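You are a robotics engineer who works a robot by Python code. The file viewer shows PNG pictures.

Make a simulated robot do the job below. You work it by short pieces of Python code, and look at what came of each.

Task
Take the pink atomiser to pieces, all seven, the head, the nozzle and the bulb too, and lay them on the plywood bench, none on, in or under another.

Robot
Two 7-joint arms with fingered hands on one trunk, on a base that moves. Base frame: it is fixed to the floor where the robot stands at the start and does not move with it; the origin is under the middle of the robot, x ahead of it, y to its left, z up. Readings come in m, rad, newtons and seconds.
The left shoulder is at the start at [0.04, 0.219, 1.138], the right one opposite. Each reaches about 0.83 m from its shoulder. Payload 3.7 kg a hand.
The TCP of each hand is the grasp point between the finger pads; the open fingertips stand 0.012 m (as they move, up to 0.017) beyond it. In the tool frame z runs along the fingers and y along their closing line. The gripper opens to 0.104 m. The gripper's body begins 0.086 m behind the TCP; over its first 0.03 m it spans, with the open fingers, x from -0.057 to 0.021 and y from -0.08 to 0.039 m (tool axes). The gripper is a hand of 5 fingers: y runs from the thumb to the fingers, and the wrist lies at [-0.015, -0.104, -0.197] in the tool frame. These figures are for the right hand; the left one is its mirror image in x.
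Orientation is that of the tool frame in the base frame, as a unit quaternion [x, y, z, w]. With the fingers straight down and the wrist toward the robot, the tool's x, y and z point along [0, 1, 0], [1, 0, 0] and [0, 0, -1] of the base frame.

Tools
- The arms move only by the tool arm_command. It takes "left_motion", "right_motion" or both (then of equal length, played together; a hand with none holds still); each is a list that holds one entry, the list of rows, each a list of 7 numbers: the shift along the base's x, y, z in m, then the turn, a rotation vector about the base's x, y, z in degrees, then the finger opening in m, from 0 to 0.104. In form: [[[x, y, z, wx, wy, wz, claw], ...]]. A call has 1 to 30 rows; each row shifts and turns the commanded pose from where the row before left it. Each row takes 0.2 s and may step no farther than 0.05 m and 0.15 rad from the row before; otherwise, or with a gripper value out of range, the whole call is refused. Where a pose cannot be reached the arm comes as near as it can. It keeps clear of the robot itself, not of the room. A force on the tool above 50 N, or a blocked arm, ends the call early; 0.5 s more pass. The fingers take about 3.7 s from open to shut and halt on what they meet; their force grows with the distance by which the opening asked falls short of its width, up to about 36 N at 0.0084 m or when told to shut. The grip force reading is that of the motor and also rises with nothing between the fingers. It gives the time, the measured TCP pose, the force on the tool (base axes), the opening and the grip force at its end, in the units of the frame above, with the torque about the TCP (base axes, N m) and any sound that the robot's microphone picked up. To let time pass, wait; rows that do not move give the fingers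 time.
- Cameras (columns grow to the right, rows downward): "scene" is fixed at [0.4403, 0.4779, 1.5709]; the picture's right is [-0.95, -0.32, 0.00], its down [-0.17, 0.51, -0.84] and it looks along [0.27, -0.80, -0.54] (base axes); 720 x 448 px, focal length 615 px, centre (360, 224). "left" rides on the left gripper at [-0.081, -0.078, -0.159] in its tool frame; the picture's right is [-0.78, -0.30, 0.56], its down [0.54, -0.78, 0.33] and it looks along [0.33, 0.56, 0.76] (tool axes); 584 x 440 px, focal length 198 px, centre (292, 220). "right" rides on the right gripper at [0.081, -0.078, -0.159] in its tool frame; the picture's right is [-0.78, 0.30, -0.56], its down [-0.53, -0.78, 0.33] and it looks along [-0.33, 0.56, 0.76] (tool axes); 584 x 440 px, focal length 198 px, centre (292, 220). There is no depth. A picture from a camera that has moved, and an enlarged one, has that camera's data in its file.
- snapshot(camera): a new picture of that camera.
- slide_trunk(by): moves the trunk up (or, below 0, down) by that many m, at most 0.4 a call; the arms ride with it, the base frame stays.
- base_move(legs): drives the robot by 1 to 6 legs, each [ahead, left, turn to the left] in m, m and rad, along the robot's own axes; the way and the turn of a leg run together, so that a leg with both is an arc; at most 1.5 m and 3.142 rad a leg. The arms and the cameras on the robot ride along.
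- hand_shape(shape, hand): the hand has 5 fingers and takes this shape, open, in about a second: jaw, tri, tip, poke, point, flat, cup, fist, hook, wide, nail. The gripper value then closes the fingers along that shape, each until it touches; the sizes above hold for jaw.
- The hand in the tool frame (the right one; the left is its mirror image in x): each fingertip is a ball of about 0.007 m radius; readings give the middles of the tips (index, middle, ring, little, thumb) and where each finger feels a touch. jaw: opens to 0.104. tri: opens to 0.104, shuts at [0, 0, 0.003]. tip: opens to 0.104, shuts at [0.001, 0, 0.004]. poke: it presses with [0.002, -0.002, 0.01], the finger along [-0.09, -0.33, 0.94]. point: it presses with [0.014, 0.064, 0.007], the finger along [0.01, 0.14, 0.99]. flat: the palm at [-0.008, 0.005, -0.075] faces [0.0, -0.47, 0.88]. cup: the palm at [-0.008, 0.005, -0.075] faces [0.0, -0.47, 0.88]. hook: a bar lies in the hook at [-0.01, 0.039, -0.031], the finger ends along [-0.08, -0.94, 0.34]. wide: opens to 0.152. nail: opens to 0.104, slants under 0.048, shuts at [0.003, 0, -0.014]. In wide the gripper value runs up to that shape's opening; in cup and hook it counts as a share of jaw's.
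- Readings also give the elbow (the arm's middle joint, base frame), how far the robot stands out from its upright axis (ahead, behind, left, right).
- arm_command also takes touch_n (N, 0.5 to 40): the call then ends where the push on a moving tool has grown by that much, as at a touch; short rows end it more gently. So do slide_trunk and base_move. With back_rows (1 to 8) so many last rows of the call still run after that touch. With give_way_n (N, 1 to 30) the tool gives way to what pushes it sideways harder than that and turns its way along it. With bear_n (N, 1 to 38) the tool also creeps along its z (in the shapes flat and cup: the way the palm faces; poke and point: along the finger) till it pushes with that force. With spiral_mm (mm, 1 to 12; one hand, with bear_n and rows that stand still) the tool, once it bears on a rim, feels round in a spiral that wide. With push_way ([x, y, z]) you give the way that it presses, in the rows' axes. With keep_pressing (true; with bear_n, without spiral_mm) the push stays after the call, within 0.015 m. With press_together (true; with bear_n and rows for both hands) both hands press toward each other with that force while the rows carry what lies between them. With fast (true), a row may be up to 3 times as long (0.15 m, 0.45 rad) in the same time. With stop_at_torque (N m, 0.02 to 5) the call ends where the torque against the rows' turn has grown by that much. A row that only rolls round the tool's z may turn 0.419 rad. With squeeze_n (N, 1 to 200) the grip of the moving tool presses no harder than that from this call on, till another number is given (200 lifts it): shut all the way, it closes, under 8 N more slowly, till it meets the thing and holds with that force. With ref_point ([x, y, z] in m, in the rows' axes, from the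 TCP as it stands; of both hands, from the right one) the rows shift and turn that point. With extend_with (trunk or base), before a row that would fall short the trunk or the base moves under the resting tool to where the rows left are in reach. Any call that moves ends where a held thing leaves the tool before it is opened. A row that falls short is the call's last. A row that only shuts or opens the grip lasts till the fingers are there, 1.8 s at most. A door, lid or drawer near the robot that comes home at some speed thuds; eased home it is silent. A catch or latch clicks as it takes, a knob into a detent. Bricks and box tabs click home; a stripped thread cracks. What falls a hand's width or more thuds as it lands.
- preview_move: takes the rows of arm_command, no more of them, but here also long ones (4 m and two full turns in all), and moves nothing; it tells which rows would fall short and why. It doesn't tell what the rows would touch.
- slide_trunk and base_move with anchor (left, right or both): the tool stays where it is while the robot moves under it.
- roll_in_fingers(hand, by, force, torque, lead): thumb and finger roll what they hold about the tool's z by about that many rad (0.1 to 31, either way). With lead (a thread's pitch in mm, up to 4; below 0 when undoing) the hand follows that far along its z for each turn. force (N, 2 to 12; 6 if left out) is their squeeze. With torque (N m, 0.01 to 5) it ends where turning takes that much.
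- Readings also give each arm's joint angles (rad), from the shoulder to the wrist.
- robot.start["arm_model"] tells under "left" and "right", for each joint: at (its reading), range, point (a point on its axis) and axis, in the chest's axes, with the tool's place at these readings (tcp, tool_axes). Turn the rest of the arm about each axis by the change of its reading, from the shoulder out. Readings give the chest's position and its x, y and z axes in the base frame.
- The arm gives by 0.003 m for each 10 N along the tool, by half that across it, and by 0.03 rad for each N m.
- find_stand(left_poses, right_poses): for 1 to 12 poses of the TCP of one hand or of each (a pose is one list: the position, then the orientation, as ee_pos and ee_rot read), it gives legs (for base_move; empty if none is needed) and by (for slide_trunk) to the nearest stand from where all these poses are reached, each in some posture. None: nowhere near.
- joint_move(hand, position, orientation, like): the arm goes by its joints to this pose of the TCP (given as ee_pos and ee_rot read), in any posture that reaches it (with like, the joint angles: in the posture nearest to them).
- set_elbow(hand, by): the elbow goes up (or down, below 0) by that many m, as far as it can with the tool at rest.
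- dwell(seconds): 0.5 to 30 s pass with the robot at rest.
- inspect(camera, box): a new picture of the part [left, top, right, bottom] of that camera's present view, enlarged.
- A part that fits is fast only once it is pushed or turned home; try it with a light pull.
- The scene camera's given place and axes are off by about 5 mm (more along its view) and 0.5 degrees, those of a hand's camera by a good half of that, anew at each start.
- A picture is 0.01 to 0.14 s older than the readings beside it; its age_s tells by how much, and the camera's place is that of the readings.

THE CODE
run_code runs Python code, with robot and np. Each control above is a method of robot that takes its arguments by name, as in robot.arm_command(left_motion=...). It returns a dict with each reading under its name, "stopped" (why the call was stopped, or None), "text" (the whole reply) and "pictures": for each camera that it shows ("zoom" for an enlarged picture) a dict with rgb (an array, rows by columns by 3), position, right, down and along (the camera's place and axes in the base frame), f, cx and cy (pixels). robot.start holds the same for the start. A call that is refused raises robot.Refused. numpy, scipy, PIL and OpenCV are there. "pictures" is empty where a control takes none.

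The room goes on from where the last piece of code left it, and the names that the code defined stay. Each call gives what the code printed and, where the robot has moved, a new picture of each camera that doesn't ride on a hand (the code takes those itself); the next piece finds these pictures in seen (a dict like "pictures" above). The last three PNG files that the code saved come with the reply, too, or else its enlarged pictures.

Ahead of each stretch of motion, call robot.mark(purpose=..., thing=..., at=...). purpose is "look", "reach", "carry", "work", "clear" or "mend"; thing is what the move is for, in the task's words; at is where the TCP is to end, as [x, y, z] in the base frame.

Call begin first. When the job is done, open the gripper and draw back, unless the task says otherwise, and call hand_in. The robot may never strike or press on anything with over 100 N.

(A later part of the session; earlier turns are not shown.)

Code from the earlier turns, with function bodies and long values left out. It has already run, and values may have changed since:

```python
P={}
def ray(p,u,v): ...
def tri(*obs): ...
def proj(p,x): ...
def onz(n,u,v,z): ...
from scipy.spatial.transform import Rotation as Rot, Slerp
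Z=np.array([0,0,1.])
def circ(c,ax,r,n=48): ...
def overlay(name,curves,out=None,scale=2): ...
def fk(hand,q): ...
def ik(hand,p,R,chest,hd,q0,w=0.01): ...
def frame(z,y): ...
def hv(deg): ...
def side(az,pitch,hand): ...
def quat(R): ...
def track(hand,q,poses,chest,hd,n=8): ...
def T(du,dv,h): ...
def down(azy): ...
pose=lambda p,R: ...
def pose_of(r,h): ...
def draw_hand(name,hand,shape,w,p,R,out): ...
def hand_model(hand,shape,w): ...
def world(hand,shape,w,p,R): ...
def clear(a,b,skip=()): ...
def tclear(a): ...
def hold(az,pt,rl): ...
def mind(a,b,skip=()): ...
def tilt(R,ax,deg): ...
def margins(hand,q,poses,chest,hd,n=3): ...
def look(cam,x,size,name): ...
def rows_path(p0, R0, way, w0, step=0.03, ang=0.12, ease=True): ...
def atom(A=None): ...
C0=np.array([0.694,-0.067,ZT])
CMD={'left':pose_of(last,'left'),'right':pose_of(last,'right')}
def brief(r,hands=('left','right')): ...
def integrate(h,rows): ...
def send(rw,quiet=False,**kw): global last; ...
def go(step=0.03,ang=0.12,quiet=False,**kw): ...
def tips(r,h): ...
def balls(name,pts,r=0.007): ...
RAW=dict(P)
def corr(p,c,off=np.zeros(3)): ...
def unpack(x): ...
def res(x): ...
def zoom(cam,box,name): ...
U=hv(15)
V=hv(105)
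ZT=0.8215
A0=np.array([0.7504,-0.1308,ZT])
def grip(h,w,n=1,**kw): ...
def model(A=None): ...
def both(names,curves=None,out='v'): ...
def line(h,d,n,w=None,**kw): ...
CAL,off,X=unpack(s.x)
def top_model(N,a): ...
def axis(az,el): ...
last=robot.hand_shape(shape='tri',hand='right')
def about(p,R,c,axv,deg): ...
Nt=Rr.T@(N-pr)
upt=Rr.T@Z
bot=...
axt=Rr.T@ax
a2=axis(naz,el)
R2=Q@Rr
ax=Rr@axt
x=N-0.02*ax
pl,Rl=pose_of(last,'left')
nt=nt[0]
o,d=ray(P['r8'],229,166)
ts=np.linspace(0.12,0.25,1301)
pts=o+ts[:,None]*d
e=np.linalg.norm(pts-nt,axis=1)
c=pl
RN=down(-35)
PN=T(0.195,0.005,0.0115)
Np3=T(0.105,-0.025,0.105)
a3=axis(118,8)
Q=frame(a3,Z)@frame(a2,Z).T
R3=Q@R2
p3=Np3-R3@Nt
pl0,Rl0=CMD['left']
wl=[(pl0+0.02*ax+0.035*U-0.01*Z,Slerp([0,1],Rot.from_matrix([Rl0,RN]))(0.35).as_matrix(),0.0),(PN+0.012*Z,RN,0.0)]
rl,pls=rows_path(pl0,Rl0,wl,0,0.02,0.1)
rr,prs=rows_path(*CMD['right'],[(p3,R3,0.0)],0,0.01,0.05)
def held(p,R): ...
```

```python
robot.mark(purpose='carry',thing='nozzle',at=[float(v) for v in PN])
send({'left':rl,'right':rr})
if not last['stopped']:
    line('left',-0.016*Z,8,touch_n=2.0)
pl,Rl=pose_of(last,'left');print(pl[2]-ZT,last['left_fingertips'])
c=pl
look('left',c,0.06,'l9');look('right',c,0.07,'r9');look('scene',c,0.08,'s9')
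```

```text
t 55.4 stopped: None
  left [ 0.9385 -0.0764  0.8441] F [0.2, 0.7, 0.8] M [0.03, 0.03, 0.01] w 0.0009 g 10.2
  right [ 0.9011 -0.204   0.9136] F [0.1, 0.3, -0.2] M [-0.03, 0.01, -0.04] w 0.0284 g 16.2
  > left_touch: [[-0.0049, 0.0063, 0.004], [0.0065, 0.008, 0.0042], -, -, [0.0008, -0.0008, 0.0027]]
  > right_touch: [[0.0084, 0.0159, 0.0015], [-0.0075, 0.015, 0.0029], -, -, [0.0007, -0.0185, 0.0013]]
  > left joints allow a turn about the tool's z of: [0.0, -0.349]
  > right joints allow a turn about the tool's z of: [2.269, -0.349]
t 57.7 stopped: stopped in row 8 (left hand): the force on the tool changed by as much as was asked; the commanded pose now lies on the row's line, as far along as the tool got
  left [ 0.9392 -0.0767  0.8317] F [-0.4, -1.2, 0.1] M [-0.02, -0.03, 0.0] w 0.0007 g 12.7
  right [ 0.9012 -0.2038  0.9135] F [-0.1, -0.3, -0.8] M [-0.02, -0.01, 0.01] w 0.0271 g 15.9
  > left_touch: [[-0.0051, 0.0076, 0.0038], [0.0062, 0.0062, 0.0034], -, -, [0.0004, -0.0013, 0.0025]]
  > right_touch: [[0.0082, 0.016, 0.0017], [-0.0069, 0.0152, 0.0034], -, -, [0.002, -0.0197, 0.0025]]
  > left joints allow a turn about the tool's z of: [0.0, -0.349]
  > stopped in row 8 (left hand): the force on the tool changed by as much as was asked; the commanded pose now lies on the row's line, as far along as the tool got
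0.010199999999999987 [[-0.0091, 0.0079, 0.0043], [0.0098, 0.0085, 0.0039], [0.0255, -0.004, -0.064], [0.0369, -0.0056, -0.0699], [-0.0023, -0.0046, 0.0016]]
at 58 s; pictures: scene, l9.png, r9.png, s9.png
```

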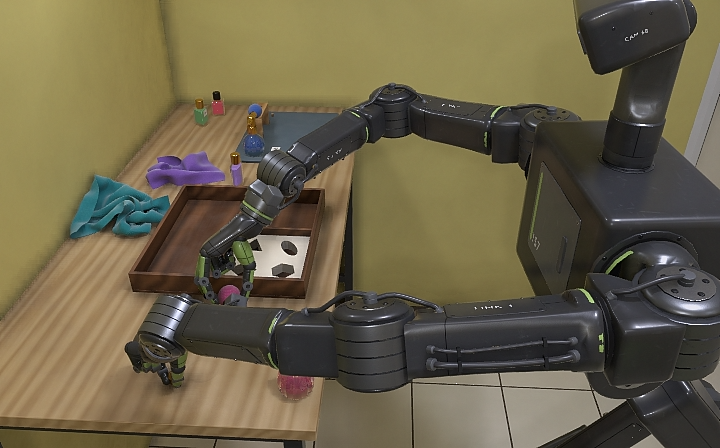

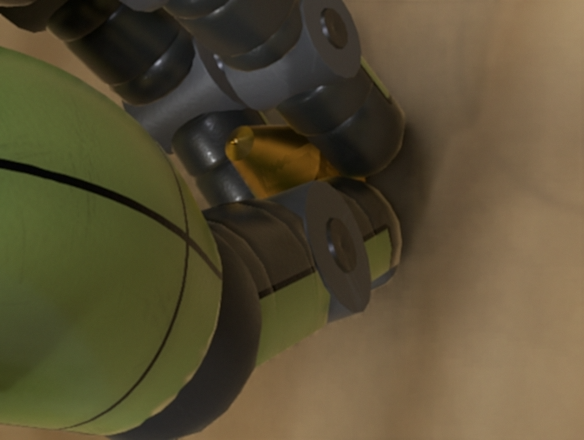

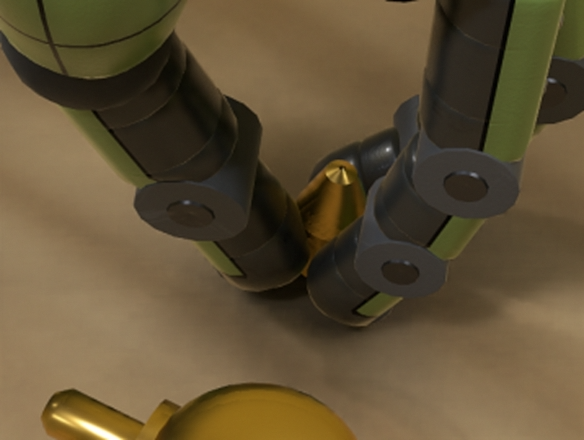

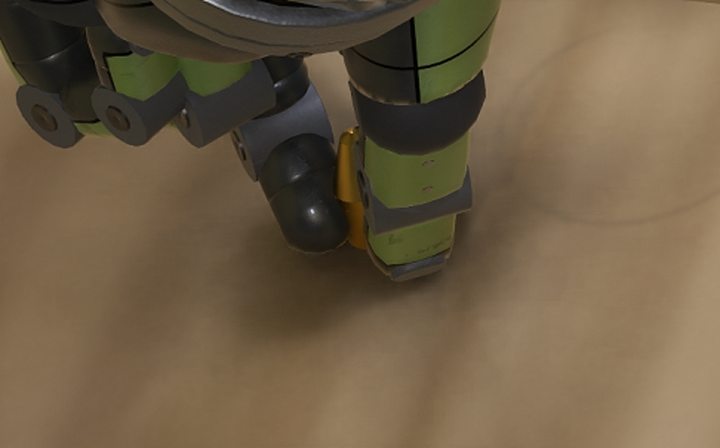

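```python
robot.mark(purpose='clear',thing='nozzle',at=[float(v) for v in PN+0.04*Z])
send({'left':[[0,0,0,0,0,0,0.014],[0,0,0,0,0,0,0.03]]})
look('left',c,0.06,'l9');look('right',c,0.07,'r9');look('scene',c,0.08,'s9')
```

```text
t 59.1 stopped: None
  left [ 0.9372 -0.076   0.8325] F [-0.1, 0.4, -0.3] M [-0.01, -0.02, -0.01] w 0.0318 g 0.0
  right [ 0.9012 -0.204   0.9136] F [-0.8, 0.7, -1.6] M [-0.02, -0.04, -0.02] w 0.027 g 15.9
  > left_mean force: [-0.07, 0.09, 0.48]
  > left_touch: [[-0.0116, 0.0242, 0.0116], -, -, -, -]
  > right_mean force: [0.0, 0.12, -0.76]
  > right_touch: [[0.0078, 0.0161, 0.0017], [-0.0079, 0.0154, 0.0033], -, -, [0.0006, -0.019, 0.0013]]
  > left joints allow a turn about the tool's z of: [0.0, -0.349]
at 59 s; pictures: scene, l9.png, r9.png, s9.png
```

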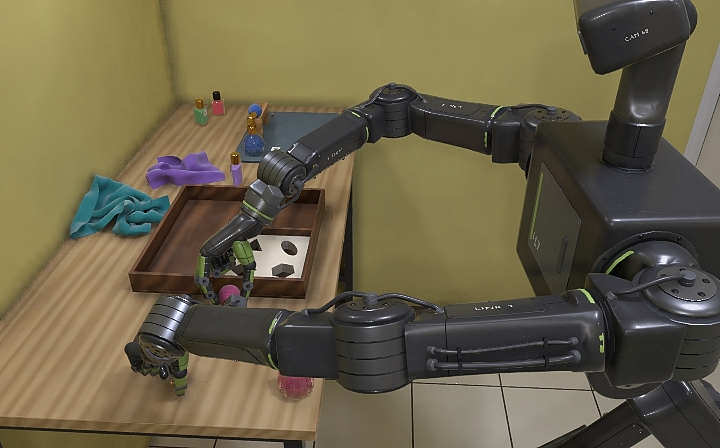

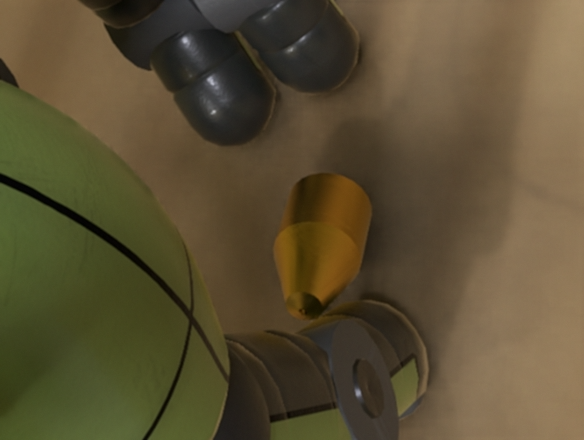

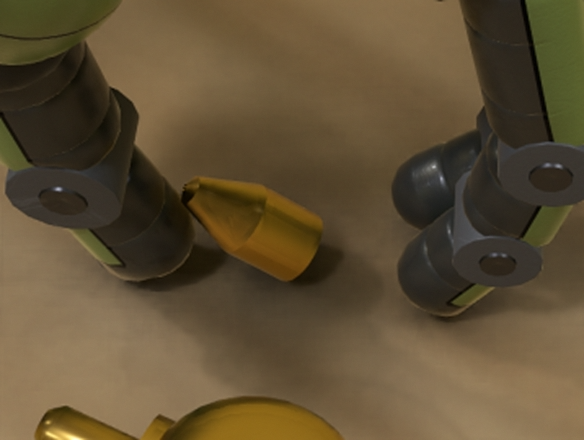

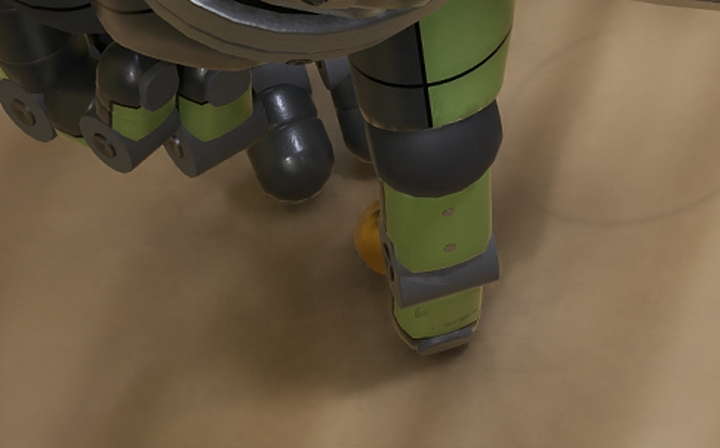

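```python
send({'left':[[0,0,0.0003,0,0,0,0.038],[0,0,0.0003,0,0,0,0.044],[0,0,0.0005,0,0,0,0.048],[0,0,0.004,0,0,0,0.048],[0,0,0.01,0,0,0,0.048],[0,0,0.012,0,0,0,0.048]]})
c=np.array([0.937,-0.076,0.827])
look('left',c,0.1,'l9');look('right',c,0.12,'r9')
pr,Rr=pose_of(last,'right');N=pr+Rr@Nt;ax=Rr@axt
look('right',N-0.04*ax,0.09,'r8');look('left',N-0.04*ax,0.09,'l8')
both(['l9','r8','l8'],top_model(N,ax))
```

```text
t 61.4 stopped: None
  left [ 0.9377 -0.0767  0.8609] F [-0.1, -0.6, 0.6] M [0.02, -0.02, 0.01] w 0.0477 g 0.0
  right [ 0.9011 -0.204   0.9137] F [-0.1, 0.2, -0.1] M [0.03, 0.01, -0.02] w 0.028 g 15.9
  > right_touch: [[0.0073, 0.0162, 0.002], [-0.0086, 0.0152, 0.003], -, -, [0.0009, -0.0193, 0.0008]]
  > left joints allow a turn about the tool's z of: [0.175, -0.349]
at 61 s; pictures: scene, l9.png, r8.png, l8.png
```

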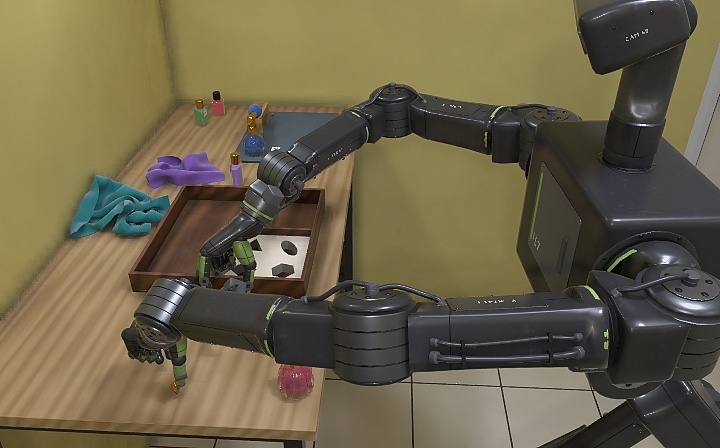

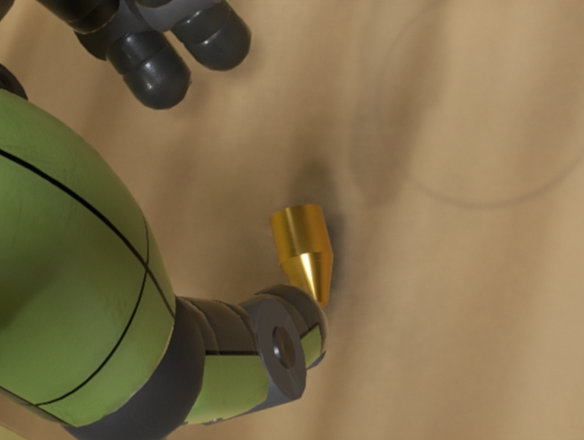

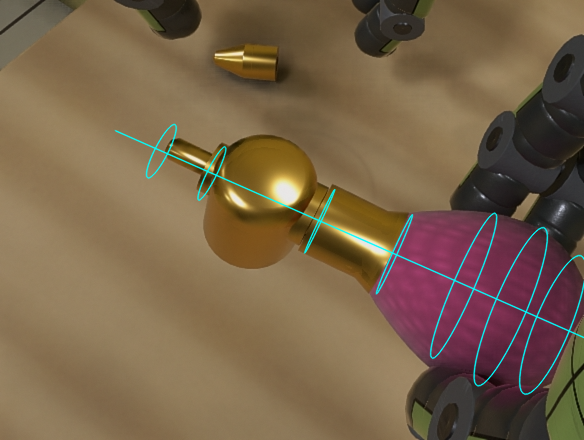

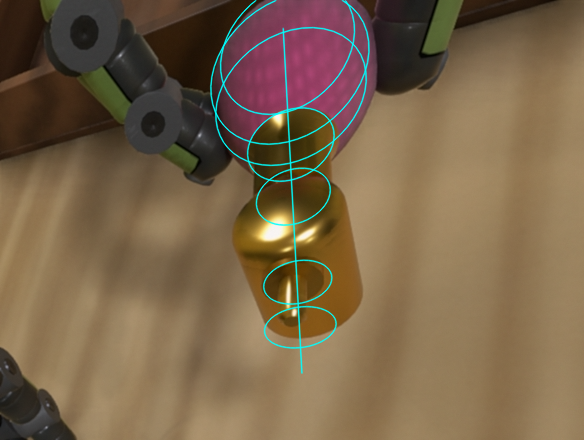

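```python
ZT=0.821;A0[2]=ZT;C0[2]=ZT
print('nozzle',tri(('l9',303,250),('r8',249,61)))
sp=tri(('r8',171,147),('l8',291,319));dc=tri(('r8',269,178),('l8',290,226));bc=tri(('r8',248,231),('l8',315,298));print(sp,dc,bc)
fe=tri(('r8',393,254),('l8',292,141));print(fe, N-0.0105*ax, ax)
def head_model(Hc,a,u):
    return [circ(Hc-0.019*u,u,0.0102),circ(Hc+0.004*u,u,0.0102),circ(Hc+0.0225*a,a,0.002),circ(Hc+0.012*a,a,0.005),circ(Hc-0.012*a,a,0.0072),circ(Hc-0.029*a,a,0.009)]
a=sp[0]-fe[0];print(np.linalg.norm(a));a/=np.linalg.norm(a);Hc=sp[0]-0.0225*a
u=Hc-bc[0];u-=a*(u@a);print(np.linalg.norm(u));u/=np.linalg.norm(u);print(a,u,Rr@upt)
look('right',N-0.04*ax,0.09,'r8');look('left',N-0.04*ax,0.09,'l8')
both(['r8','l8'],head_model(Hc,a,u))
```

```text
nozzle (array([ 0.9297, -0.0697,  0.8267]), [0.0004, 0.0004])
(array([ 0.866 , -0.1394,  0.9253]), [0.0, 0.0]) (array([ 0.8755, -0.1579,  0.9261]), [0.001, 0.001]) (array([ 0.872 , -0.1552,  0.9039]), [0.0003, 0.0003])
(array([ 0.8877, -0.1841,  0.9182]), [0.0, 0.0]) [ 0.8644 -0.1388  0.9244] [-0.4667  0.8726  0.144 ]
0.05019352547889024
0.01886355458254916
[-0.4323  0.8906  0.1415] [ 0.1332 -0.0921  0.9868] [ 0.093 -0.176  0.98 ]
at 61 s; pictures: r8.png, l8.png
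```

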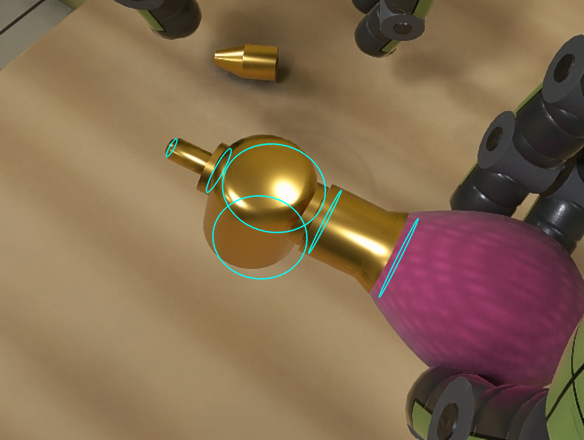

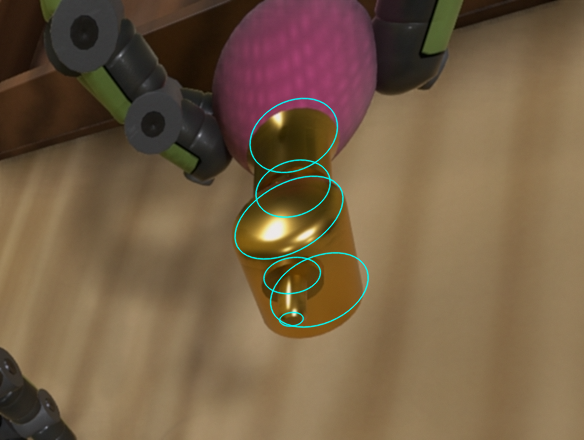

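```python
Hc=sp[0]-0.021*a
rel=np.radians(41)
RLh=frame(-a*np.cos(rel)-u*np.sin(rel),np.cross(a,u));print(RLh[:,1])
pLh=Hc-0.003*u-0.001*a-0.0035*RLh[:,2]
pl0,Rl0=CMD['left']
pre=pLh-0.022*RLh[:,2]+0.008*a
wl=[(pl0+0.05*Z-0.025*U+0.005*V,Slerp([0,1],Rot.from_matrix([Rl0,RLh]))(0.4).as_matrix(),0.044),(pre+0.018*a,RLh,0.04),(pre,RLh,0.04)]
rl,pls=rows_path(pl0,Rl0,wl,0,0.02,0.1)
Rw2=world('right','tri',0.036,pr,Rr)
for i,(p,R) in enumerate(pls+[(pLh,RLh)]):
    Lw2=world('left','tri',0.04,p,R)
    print(i,clear(Lw2,bot),clear(Lw2,Rw2),clear(Lw2,held(pr,Rr)),tclear(Lw2))
print(robot.preview_move(left_motion=[rl])['text'])
```

```text
[ 0.8918  0.4455 -0.0789]
0 0.112 cam/stem 0.074 palm/fing 0.072 palm/head 0.032 thumb
1 0.123 cam/stem 0.078 palm/fing 0.073 thumb/spigot 0.043 thumb
2 0.131 thumb/bottle 0.082 fing/fing 0.073 thumb/spigot 0.053 thumb
3 0.127 thumb/bottle 0.081 fing/fing 0.070 thumb/head 0.062 thumb
4 0.123 thumb/bottle 0.080 fing/fing 0.065 thumb/head 0.070 thumb
5 0.119 thumb/bottle 0.080 fing/fing 0.059 thumb/spigot 0.076 thumb
6 0.114 thumb/bottle 0.080 fing/fing 0.052 thumb/spigot 0.082 thumb
7 0.105 thumb/collar 0.079 fing/fing 0.045 thumb/spigot 0.089 fing
8 0.096 thumb/collar 0.078 fing/fing 0.039 thumb/spigot 0.093 fing
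9 0.088 thumb/collar 0.077 fing/fing 0.034 thumb/spigot 0.097 fing
10 0.080 thumb/collar 0.076 fing/fing 0.031 thumb/spigot 0.101 fing
11 0.075 thumb/collar 0.074 fing/fing 0.029 thumb/spigot 0.102 fing
12 0.074 thumb/collar 0.070 fing/fing 0.026 thumb/spigot 0.103 fing
13 0.076 thumb/collar 0.060 fing/fing 0.021 thumb/spigot 0.102 fing
14 0.081 thumb/collar 0.050 fing/fing 0.016 thumb/spigot 0.100 fing
15 0.072 ring/stem 0.023 fing/fing 0.006 thumb/head 0.082 fing
every row is in reach
left fingertips at the last pose, as now bent (base frame): [[0.896, -0.13, 0.94], [0.89, -0.118, 0.929], [0.835, -0.089, 0.966], [0.829, -0.078, 0.964], [0.837, -0.152, 0.94]]
at 61 s; pictures: scene
```

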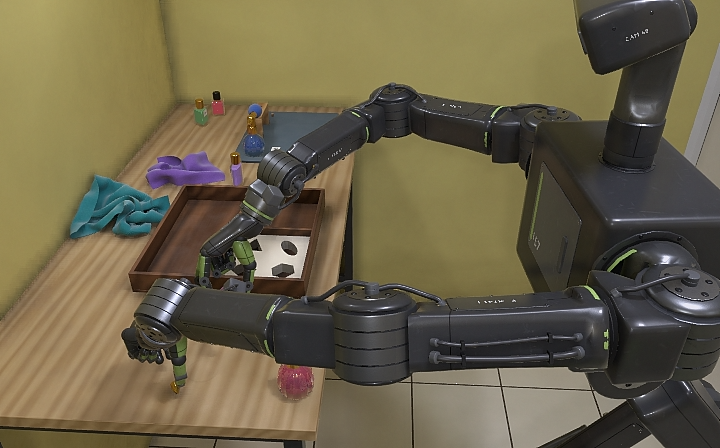

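```python
robot.mark(purpose='reach',thing='head',at=[float(v) for v in pLh])
rl,pls=rows_path(pl0,Rl0,wl+[(pLh,RLh,0.038)],0,0.015,0.1)
send({'left':rl})
pl,Rl=pose_of(last,'left');print('head grip point in left tool',Rl.T@(Hc-0.003*u-pl),last['left_fingertips'])
look('right',Hc,0.09,'r8');look('left',Hc,0.09,'l8');look('scene',Hc,0.12,'s8')
both(['r8','l8','s8'],head_model(Hc,a,u))
```

```text
t 65.9 stopped: None
  left [ 0.8737 -0.156   0.9222] F [0.9, -0.7, -0.7] M [0.01, -0.01, -0.06] w 0.0367 g 0.0
  right [ 0.9011 -0.204   0.9136] F [-0.5, -0.7, -0.7] M [-0.05, 0.01, -0.02] w 0.0276 g 15.8
  > right_touch: [[0.0084, 0.0158, 0.0021], [-0.0084, 0.0148, 0.0036], -, -, [-0.0004, -0.0197, 0.0019]]
  > left joints allow a turn about the tool's z of: [2.094, -0.175]
head grip point in left tool [0.0003 0.0003 0.0035] [[-0.0099, 0.026, 0.0037], [0.0086, 0.0253, 0.0042], [0.0247, -0.0068, -0.0547], [0.0362, -0.0076, -0.0628], [0.0005, -0.0264, 0.0038]]
at 66 s; pictures: scene, r8.png, l8.png, s8.png
```

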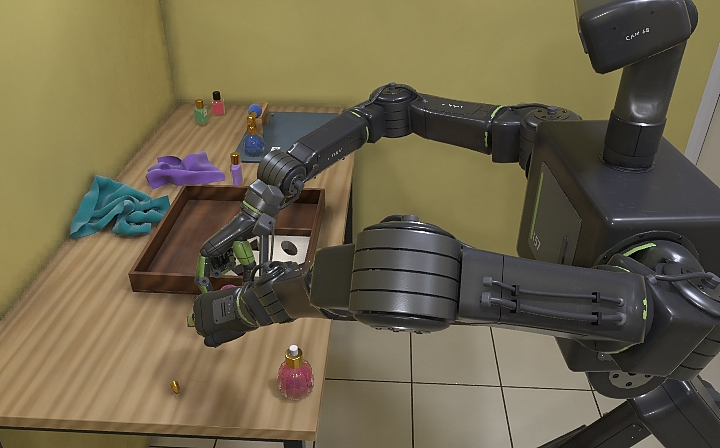

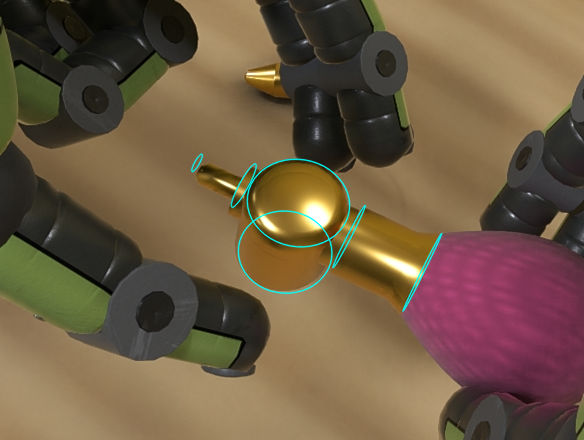

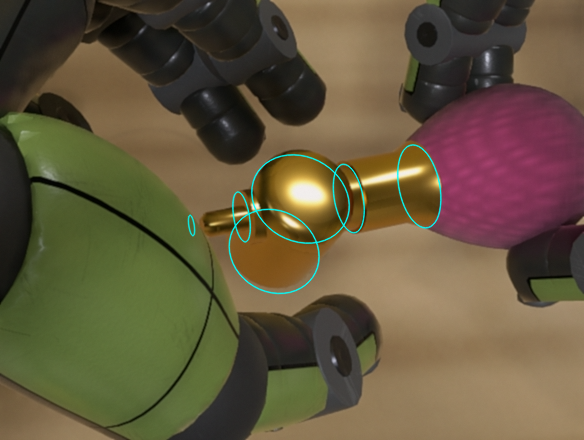

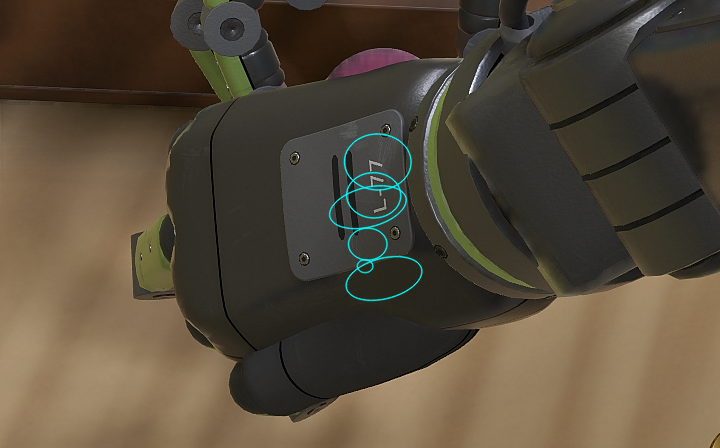

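```python
d=-0.0012*a-0.0005*u
send({'left':[[float(v) for v in d]+[0,0,0,0.0]]+[[0,0,0,0,0,0,0.0]]*3},squeeze_n=18)
look('right',Hc,0.09,'r7')
if last['left_grasp_force']>10 and last['left_gripper_width']>0.005:
    robot.mark(purpose='work',thing='bulb',at=[float(v) for v in pr-0.03*a])
    line('right',-0.013*a,7,touch_n=14)
look('right',Hc,0.09,'r8');look('left',Hc,0.09,'l8')
```

```text
t 67.2 stopped: None
  left [ 0.8739 -0.1566  0.9214] F [1.5, 0.0, -0.3] M [0.03, -0.05, 0.03] w 0.0143 g 18.2
  right [ 0.9008 -0.204   0.9136] F [-1.3, -0.1, -0.3] M [-0.05, 0.04, 0.06] w 0.0271 g 16.3
  > left_mean force: [0.44, 0.48, 0.05]
  > left_touch: [[-0.0069, 0.0078, 0.0044], [0.0085, 0.0089, 0.0036], -, -, [0.0003, -0.0111, 0.0018]]
  > right_mean force: [-0.4, 0.0, -0.73]
  > right_touch: [[0.008, 0.0155, 0.0021], [-0.008, 0.0147, 0.0037], -, -, [-0.0003, -0.0193, 0.0017]]
  > left joints allow a turn about the tool's z of: [2.094, -0.175]
t 69.6 stopped: None
  left [ 0.8739 -0.1567  0.9218] F [-0.3, 0.5, -0.4] M [-0.02, 0.0, -0.01] w 0.0131 g 17.8
  right [ 0.9049 -0.215   0.9132] F [-0.9, -0.1, -0.4] M [0.0, 0.02, -0.02] w 0.0279 g 16.3
  > left_touch: [[-0.0071, 0.0068, 0.0028], [0.0096, 0.0087, 0.004], -, -, [-0.0008, -0.0109, 0.003]]
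  > right_touch: [[0.0079, 0.0156, 0.0018], [-0.008, 0.0153, 0.0034], -, -, [-0.0001, -0.0191, 0.0014]]
  > right joints allow a turn about the tool's z of: [2.269, -0.349]
  > heard: pop
at 70 s; pictures: scene, r7.png, r8.png, l8.png
```

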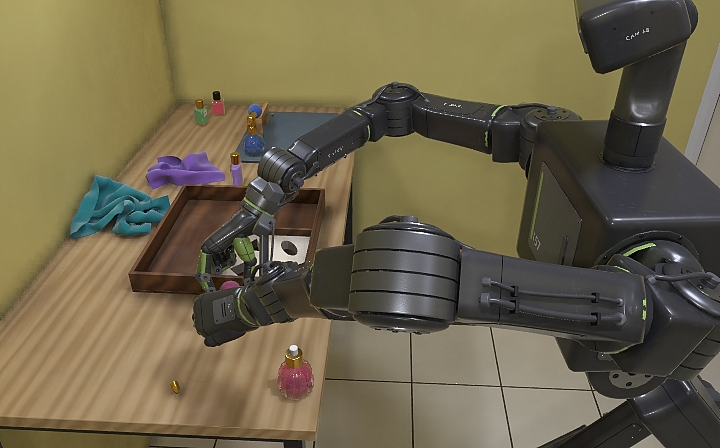

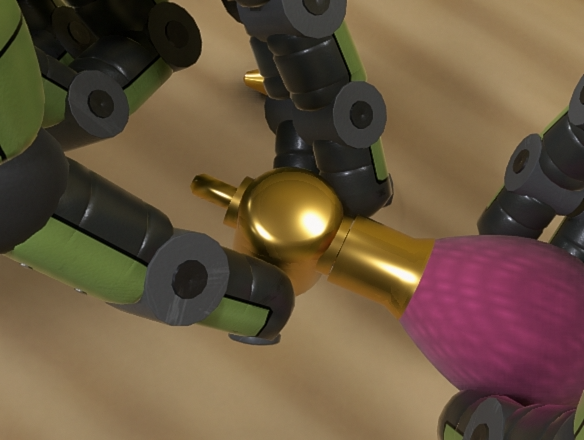

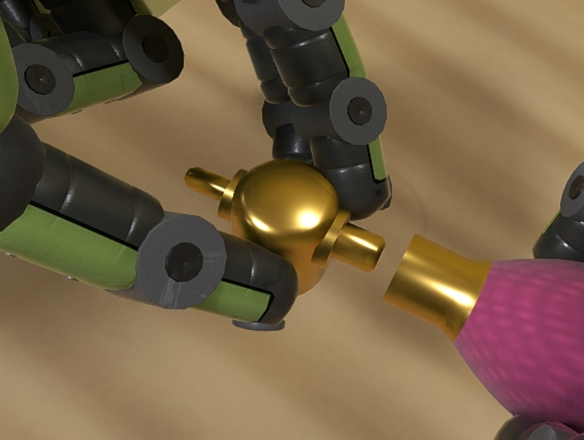

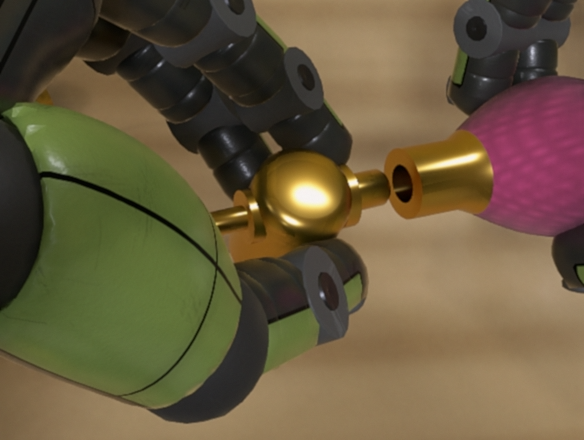

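```python
pl,Rl=pose_of(last,'left');pr,Rr=pose_of(last,'right')
e1=tri(('r8',378,255),('l8',383,186));e2=tri(('r8',226,195),('l8',243,215));dc=tri(('r8',286,209),('l8',301,196));fe=tri(('r8',401,268),('l8',403,183));f2=tri(('r8',472,302),('l8',475,171))
print(e1,e2,dc,fe,f2)
ah=e2[0]-e1[0];print(np.linalg.norm(ah));ah/=np.linalg.norm(ah);print(ah,a)
bc=pr+Rr@np.array([0,-0.001,0.001]);ab=fe[0]-bc;ab/=np.linalg.norm(ab);print(ab)
Hc=e2[0]-0.012*ah
uh=u-ah*(u@ah);uh/=np.linalg.norm(uh)
look('right',Hc,0.05,'r9');look('left',Hc,0.05,'l9')
both(['r9','l9'],head_model(Hc,ah,uh)[:4])
```

```text
(array([ 0.8829, -0.1759,  0.9223]), [0.0011, 0.0011]) (array([ 0.8671, -0.1482,  0.9272]), [0.0017, 0.0017]) (array([ 0.8736, -0.1587,  0.9283]), [0.0013, 0.0013]) (array([ 0.8853, -0.1805,  0.9205]), [0.0012, 0.0012]) (array([ 0.8914, -0.1959,  0.9212]), [0.0012, 0.0012])
0.032263601782814046
[-0.4897  0.8586  0.1519] [-0.4323  0.8906  0.1415]
[-0.462   0.8629  0.2048]
at 70 s; pictures: r9.png, l9.png
```

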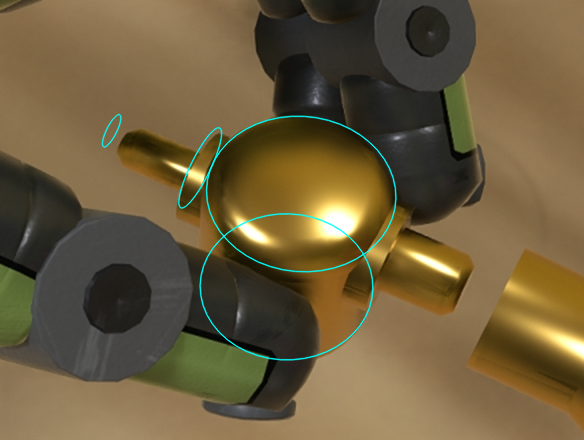

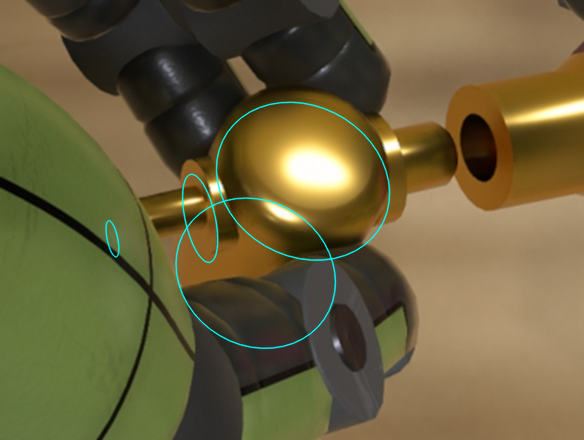

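```python
Hc=Hc-0.001*ah-0.001*uh
Ht=Rl.T@(Hc-pl);print(Ht)
RLp=frame(Z,hv(118))@frame(uh,ah).T@Rl;pLp=T(0.125,0.015,0.019)-RLp@Ht
RRp=frame(axis(105,-6),Z)@frame(ab,Z).T@Rr;pRp=T(0.205,-0.12,0.0185)-RRp@np.array([0,-0.001,0.0015])
print(pLp,RLp,pRp,RRp)
Lw2=world('left','tri',0.04,pLp,RLp);Rw2=world('right','tri',0.056,pRp,RRp)
print(clear(Lw2,bot),clear(Lw2,Rw2),tclear(Lw2),tclear(Rw2))
robot.mark(purpose='carry',thing='head and bulb',at=[float(v) for v in pRp])
wl=[(CMD['left'][0]+0.018*a-0.01*Z,CMD['left'][1],0.0),(pLp+0.006*Z,RLp,0.0)]
wr=[(CMD['right'][0]-0.02*a+0.012*U,CMD['right'][1],0.0),(pRp+0.03*Z-0.008*U,RRp,0.0),(pRp+0.006*Z,RRp,0.0)]
rl,_=rows_path(*CMD['left'],wl,0,0.013,0.08);rr,_=rows_path(*CMD['right'],wr,0,0.018,0.09)
print(robot.preview_move(right_motion=[rr])['text'],robot.preview_move(left_motion=[rl])['text'])
send({'left':rl,'right':rr})
if not last['stopped']:
    line('right',-0.009*Z,6,touch_n=2.0)
    robot.mark(purpose='carry',thing='head',at=[float(v) for v in pLp])
    line('left',-0.009*Z,6,touch_n=2.0)
look('right',pLp,0.08,'r9');look('left',pLp,0.07,'l9');look('left',pRp,0.12,'l8')
```

```text
[-0.003  -0.0018 -0.0004]
[ 0.8683 -0.0817  0.8374] [[-0.2692  0.9109  0.3127]
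 [ 0.5947  0.4127 -0.6899]
 [-0.7575  0.0002 -0.6528]] [ 0.9805 -0.1936  0.841 ] [[-0.2587  0.9656 -0.026 ]
 [ 0.9596  0.26    0.108 ]
 [ 0.1111  0.003  -0.9938]]
0.060 thumb/bottle 0.103 cam/cam -0.001 fing 0.008 thumb
every row is in reach
right fingertips at the last pose, as now bent (base frame): [[0.997, -0.181, 0.843], [1.001, -0.198, 0.841], [0.985, -0.227, 0.909], [0.987, -0.24, 0.912], [0.957, -0.2, 0.843]] every row is in reach
left fingertips at the last pose, as now bent (base frame): [[0.881, -0.084, 0.848], [0.879, -0.073, 0.834], [0.836, -0.023, 0.867], [0.83, -0.013, 0.861], [0.854, -0.09, 0.843]]
t 72.8 stopped: None
  left [ 0.8681 -0.0812  0.8438] F [0.5, 0.5, -0.4] M [-0.03, 0.01, 0.01] w 0.013 g 17.9
  right [ 0.98   -0.1964  0.846 ] F [0.1, -0.2, -0.4] M [-0.01, 0.04, 0.01] w 0.0279 g 15.9
  > left_touch: [[-0.0064, 0.0053, 0.0026], [0.0095, 0.0095, 0.0041], -, -, [0.0018, -0.0124, 0.0014]]
  > right_touch: [[0.008, 0.0162, 0.0012], [-0.0076, 0.0152, 0.0026], -, -, [0.0007, -0.0194, 0.002]]
  > left joints allow a turn about the tool's z of: [1.571, -0.698]
  > right joints allow a turn about the tool's z of: [1.222, -0.524]
t 74.4 stopped: None
  left [ 0.8682 -0.0814  0.8437] F [-0.5, 1.2, 0.0] M [0.0, 0.01, 0.04] w 0.0128 g 17.9
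  right [ 0.9803 -0.1955  0.8383] F [-0.1, -0.3, 0.2] M [-0.03, 0.03, -0.01] w 0.0272 g 16.7
  > left_touch: [[-0.0069, 0.0053, 0.0031], [0.0081, 0.0092, 0.004], -, -, [0.001, -0.0121, 0.0015]]
  > right_touch: [[0.0084, 0.0158, 0.0022], [-0.0083, 0.0144, 0.0034], -, -, [0.0, -0.0196, 0.0026]]
  > right joints allow a turn about the tool's z of: [1.222, -0.524]
t 76.5 stopped: stopped in row 6 (left hand): the force on the tool changed by as much as was asked; the commanded pose now lies on the row's line, as far along as the tool got
  left [ 0.8668 -0.0793  0.8365] F [-0.9, -0.2, 0.4] M [-0.03, 0.0, -0.01] w 0.0129 g 17.8
  right [ 0.9802 -0.1954  0.8383] F [0.0, -0.2, -0.7] M [0.01, 0.02, -0.01] w 0.0272 g 16.5
  > left_touch: [[-0.0076, 0.0058, 0.0027], [0.0085, 0.0092, 0.0035], -, -, [-0.0009, -0.0116, 0.002]]
  > right_touch: [[0.0087, 0.0157, 0.0028], [-0.0085, 0.0151, 0.0029], -, -, [-0.0002, -0.0189, 0.002]]
  > left joints allow a turn about the tool's z of: [1.571, -2.094]
  > stopped in row 6 (left hand): the force on the tool changed by as much as was asked; the commanded pose now lies on the row's line, as far along as the tool got
at 76 s; pictures: scene, r9.png, l9.png, l8.png
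```

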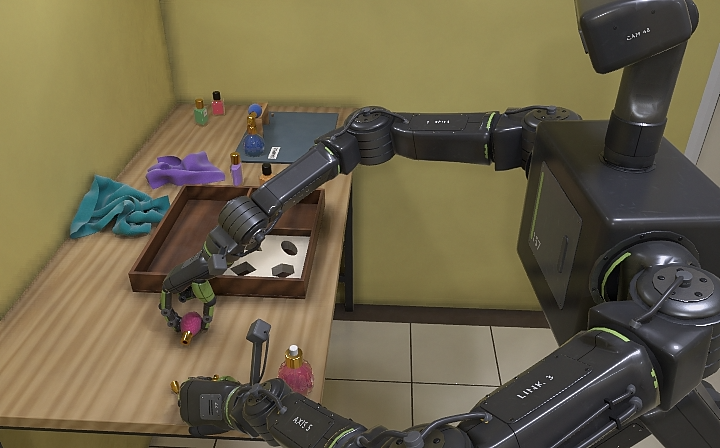

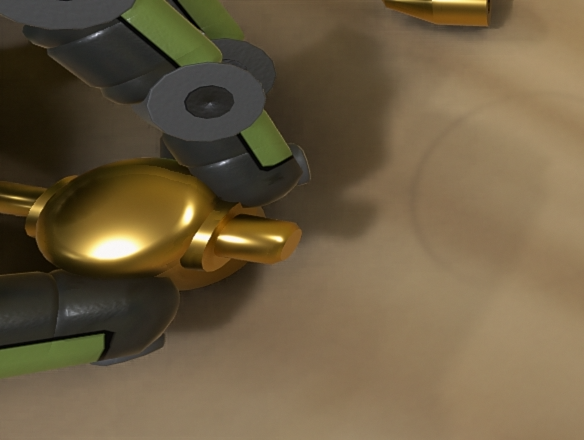

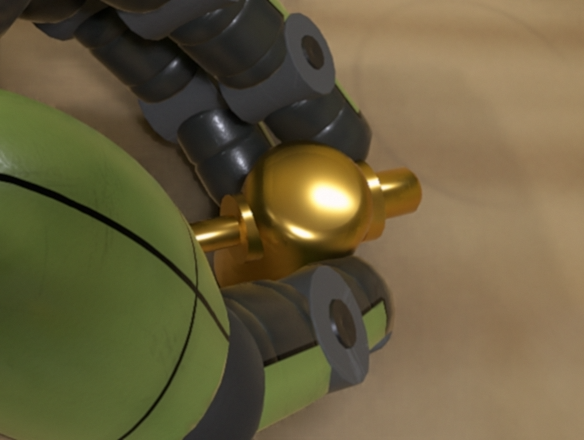

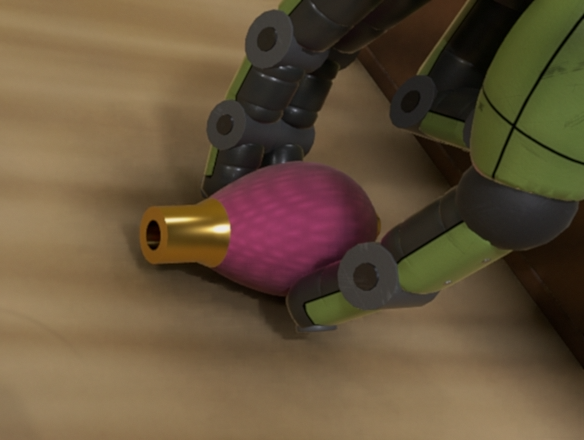

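```python
robot.mark(purpose='carry',thing='bulb',at=[float(v) for v in pRp-0.004*Z])
line('right',-0.003*Z,3,touch_n=1.8)
robot.mark(purpose='clear',thing='head and bulb',at=[float(v) for v in pRp+0.05*Z])
send({'left':[[0,0,0,0,0,0,w] for w in (0.018,0.022,0.03,0.04,0.04)],'right':[[0,0,0,0,0,0,w] for w in (0.033,0.037,0.04,0.046,0.054)]})
look('right',pRp,0.12,'r9');look('left',pLp,0.07,'l9');look('left',pRp,0.12,'l8')
```

```text
t 77.6 stopped: stopped in row 3 (right hand): the force on the tool changed by as much as was asked; the commanded pose now lies on the row's line, as far along as the tool got
  left [ 0.8667 -0.0795  0.8366] F [-0.5, 0.1, 1.2] M [-0.02, -0.01, 0.0] w 0.0135 g 18.0
  right [ 0.9802 -0.1954  0.8382] F [0.4, 0.3, 1.3] M [0.02, -0.01, -0.03] w 0.0272 g 16.3
  > left_touch: [[-0.0081, 0.006, 0.0028], [0.0075, 0.0095, 0.0041], -, -, [-0.0002, -0.0119, 0.0004]]
  > right_touch: [[0.0082, 0.0169, 0.0033], [-0.007, 0.0147, 0.0033], -, -, [0.0008, -0.0192, 0.0019]]
  > right joints allow a turn about the tool's z of: [1.222, -0.524]
  > stopped in row 3 (right hand): the force on the tool changed by as much as was asked; the commanded pose now lies on the row's line, as far along as the tool got
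t 80.2 stopped: None
  left [ 0.8684 -0.08    0.8385] F [0.5, 1.1, 2.6] M [0.02, -0.03, 0.03] w 0.0391 g 0.1
  right [ 0.9803 -0.1952  0.8378] F [-0.9, 0.0, 0.0] M [0.02, -0.01, 0.01] w 0.0524 g 0.1
  > left_mean force: [-0.37, -0.32, 1.85]
  > left_touch: [-, [0.0138, 0.0273, 0.0138], -, -, -]
  > right_mean force: [-0.01, 0.05, 0.12]
  > left joints allow a turn about the tool's z of: [1.571, -2.094]
  > right joints allow a turn about the tool's z of: [1.222, -0.524]
at 80 s; pictures: scene, r9.png, l9.png, l8.png
```

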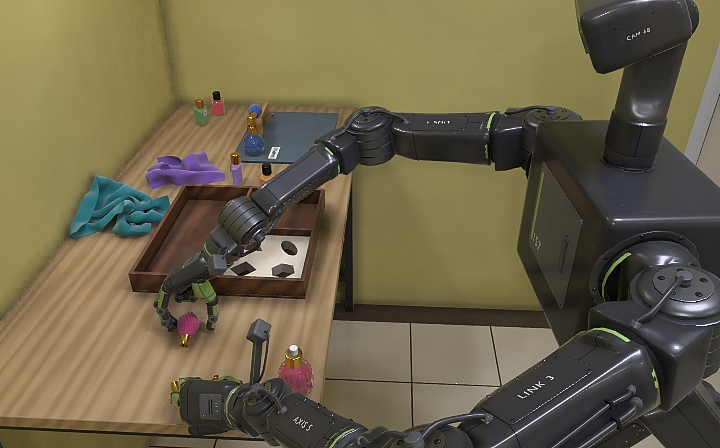

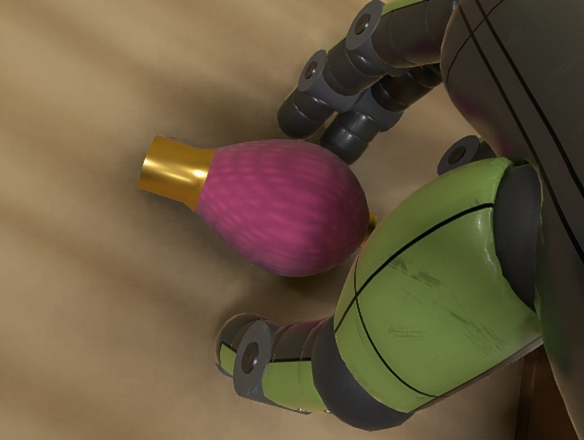

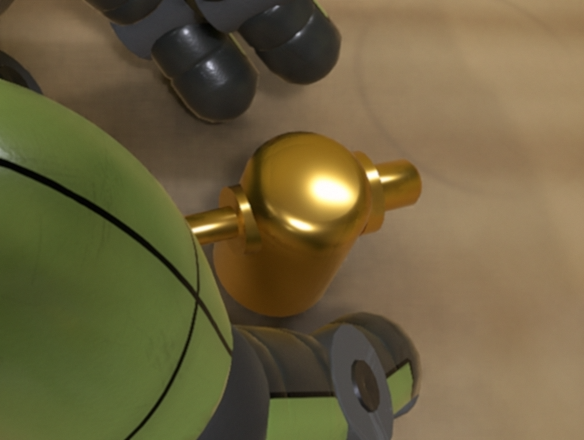

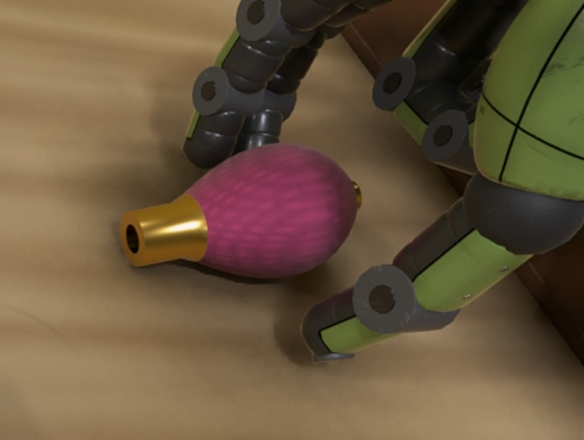

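```python
ph=corr(RAW['hr'],CAL['s']);p_=np.array([0.4588,-0.2842,1.114])+off;R_=Rot.from_quat([0.707,0.707,0.001,-0.001]).as_matrix()
for nm,(uu,vv) in dict(DIP=(252,337),PIP=(201,325)).items():
    o,d=ray(ph,uu,vv);o=R_.T@(o-p_);d=R_.T@d
    print(nm,[o+d*(xx-o[0])/d[0] for xx in (-0.002,-0.005)])
print(onz('l8',280,210,ZT+0.018))
A1=np.array([0.7501,-0.1318,ZT])
bot=(np.array([A1+0.024*Z,A1+0.069*Z,A1+0.086*Z,T(0.125,0.015,0.017),T(0.19,0.012,0.006),T(0.21,-0.12,0.018),T(0.21,-0.09,0.01)]),np.array([0.03,0.016,0.008,0.021,0.012,0.022,0.012]),['bottle','collar','stem','head','noz','bulb','fer'])
RH=hold(-45,29,12);PH=A1+0.031*Z-0.002*RH[:,2]
pre=PH-0.055*hv(-45)+0.02*Z
pl0,Rl0=CMD['left']
wl=[(pl0+0.028*Z+0.012*hv(118),Rl0,0.045),(T(0.085,0.07,0.06),hold(-56,36,4),0.08),(T(0.01,0.075,0.058),hold(-48,31,10),0.08),(pre,RH,0.08)]
rl,pls=rows_path(pl0,Rl0,wl,0,0.02,0.1)
pr0,Rr0=CMD['right'];RC=down(45)
wr=[(pr0+0.04*Z,Rr0,0.06),(T(0.13,-0.08,0.12),down(30),0.1),(T(0.03,-0.02,0.14),RC,0.104)]
rr,prs=rows_path(pr0,Rr0,wr,0,0.023,0.1)
for i,(p,R) in enumerate(pls):
    Lw2=world('left','tri',rl[i][6],p,R);q=prs[min(i,len(prs)-1)];Rw2=world('right','tri',rr[min(i,len(prs)-1)][6],*q)
    print(i,clear(Lw2,bot),clear(Lw2,Rw2),clear(Rw2,bot),tclear(Lw2))
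print(len(rl),len(rr),robot.preview_move(right_motion=[rr])['text'],robot.preview_move(left_motion=[rl+rows_path(pre,RH,[(PH,RH,0.08)],0)[0]])['text'])
Lw2=world('left','tri',0.056,PH,RH);print(tclear(Lw2),[(az,clear(Lw2,world('right','tip',0.036,A1+0.075*Z,down(az)))) for az in (0,15,30,45,60,75,90)])
```

```text
DIP [array([-0.002 ,  0.0047, -0.026 ]), array([-0.005 ,  0.0048, -0.0244])]
PIP [array([-0.002 ,  0.0315, -0.0284]), array([-0.005 ,  0.0317, -0.0267])]
[ 0.9852 -0.1935  0.839 ]
0 -0.001 thumb/head 0.112 cam/cam 0.004 fing/bulb 0.010 curl
1 0.010 thumb/head 0.120 cam/cam 0.016 fing/bulb 0.026 fing
2 0.033 fing/head 0.133 cam/cam 0.039 fing/bulb 0.035 fing
3 0.040 thumb/bottle 0.143 cam/cam 0.044 fing/bulb 0.043 fing
4 0.036 thumb/bottle 0.145 cam/cam 0.052 fing/bulb 0.046 thumb
5 0.029 thumb/bottle 0.141 cam/cam 0.065 fing/bulb 0.045 thumb
6 0.024 thumb/bottle 0.140 cam/cam 0.080 fing/bulb 0.043 thumb
7 0.024 thumb/bottle 0.142 cam/cam 0.093 thumb/collar 0.041 thumb
8 0.026 thumb/bottle 0.143 cam/cam 0.082 thumb/stem 0.039 thumb
9 0.028 thumb/bottle 0.136 fing/fing 0.071 thumb/stem 0.038 thumb
10 0.031 thumb/bottle 0.119 fing/fing 0.063 thumb/stem 0.035 curl
11 0.034 thumb/bottle 0.100 fing/fing 0.057 thumb/stem 0.031 curl
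12 13 every row is in reach
right fingertips at the last pose, as now bent (base frame): [[0.802, -0.112, 0.957], [0.814, -0.124, 0.957], [0.797, -0.165, 1.016], [0.805, -0.174, 1.023], [0.76, -0.167, 0.958]] every row is in reach
left fingertips at the last pose, as now bent (base frame): [[0.773, -0.12, 0.864], [0.771, -0.109, 0.85], [0.7, -0.094, 0.857], [0.693, -0.087, 0.85], [0.733, -0.154, 0.845]]
0.005 curl [(0, '0.017 fing/fing'), (15, '0.013 fing/fing'), (30, '0.010 fing/fing'), (45, '0.007 fing/fing'), (60, '0.004 fing/fing'), (75, '0.001 fing/fing'), (90, '0.000 fing/fing')]
at 80 s; pictures: scene
```

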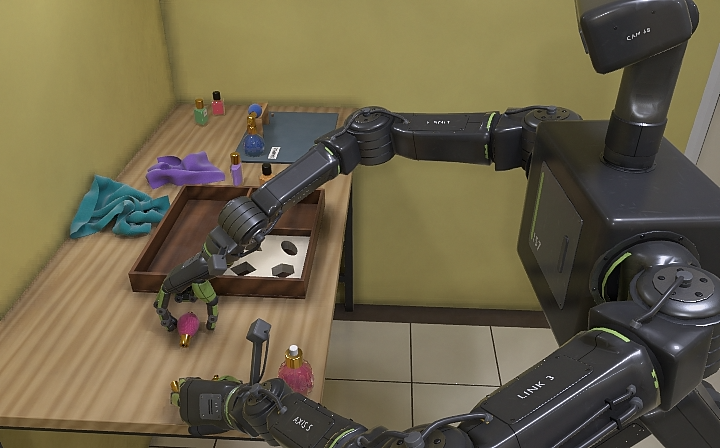

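```python
RH=hold(-45,29,8);PH=A1+0.031*Z-0.002*RH[:,2];pre=PH-0.055*hv(-45)+0.02*Z;RC=down(20)
wl=[(pl0+0.028*Z+0.012*hv(118),Rl0,0.045),(T(0.085,0.07,0.06),hold(-56,36,3),0.08),(T(0.01,0.075,0.058),hold(-48,31,7),0.08),(pre,RH,0.08)]
wr=[(pr0+0.04*Z,Rr0,0.06),(T(0.13,-0.08,0.12),down(17),0.1),(T(0.005,-0.005,0.14),RC,0.104)]
robot.mark(purpose='reach',thing='pink atomiser bottle',at=[float(v) for v in PH])
go(left=wl,right=wr,step=0.02,ang=0.1)
def bmodel(A): return [circ(A+0.02*Z,Z,0.029),circ(A+0.061*Z,Z,0.0131),circ(A+0.0785*Z,Z,0.0131),circ(A+0.0895*Z,Z,0.0058)]
x=A1+0.055*Z
look('right',x,0.09,'r8');look('left',x,0.11,'l8');look('scene',x,0.11,'s8')
both(['r8','l8','s8'],bmodel(A1))
```

```text
t 84.5 stopped: None
  left [ 0.7098 -0.0939  0.8728] F [0.1, 0.1, -1.6] M [-0.03, -0.08, 0.0] w 0.0795 g 0.0
  right [ 0.7582 -0.135   0.9592] F [-0.1, -0.2, -0.3] M [0.02, -0.02, 0.04] w 0.1009 g 0.1
  > left joints allow a turn about the tool's z of: [1.047, -1.92]
  > right joints allow a turn about the tool's z of: [5.236, -1.047]
at 85 s; pictures: scene, r8.png, l8.png, s8.png
```

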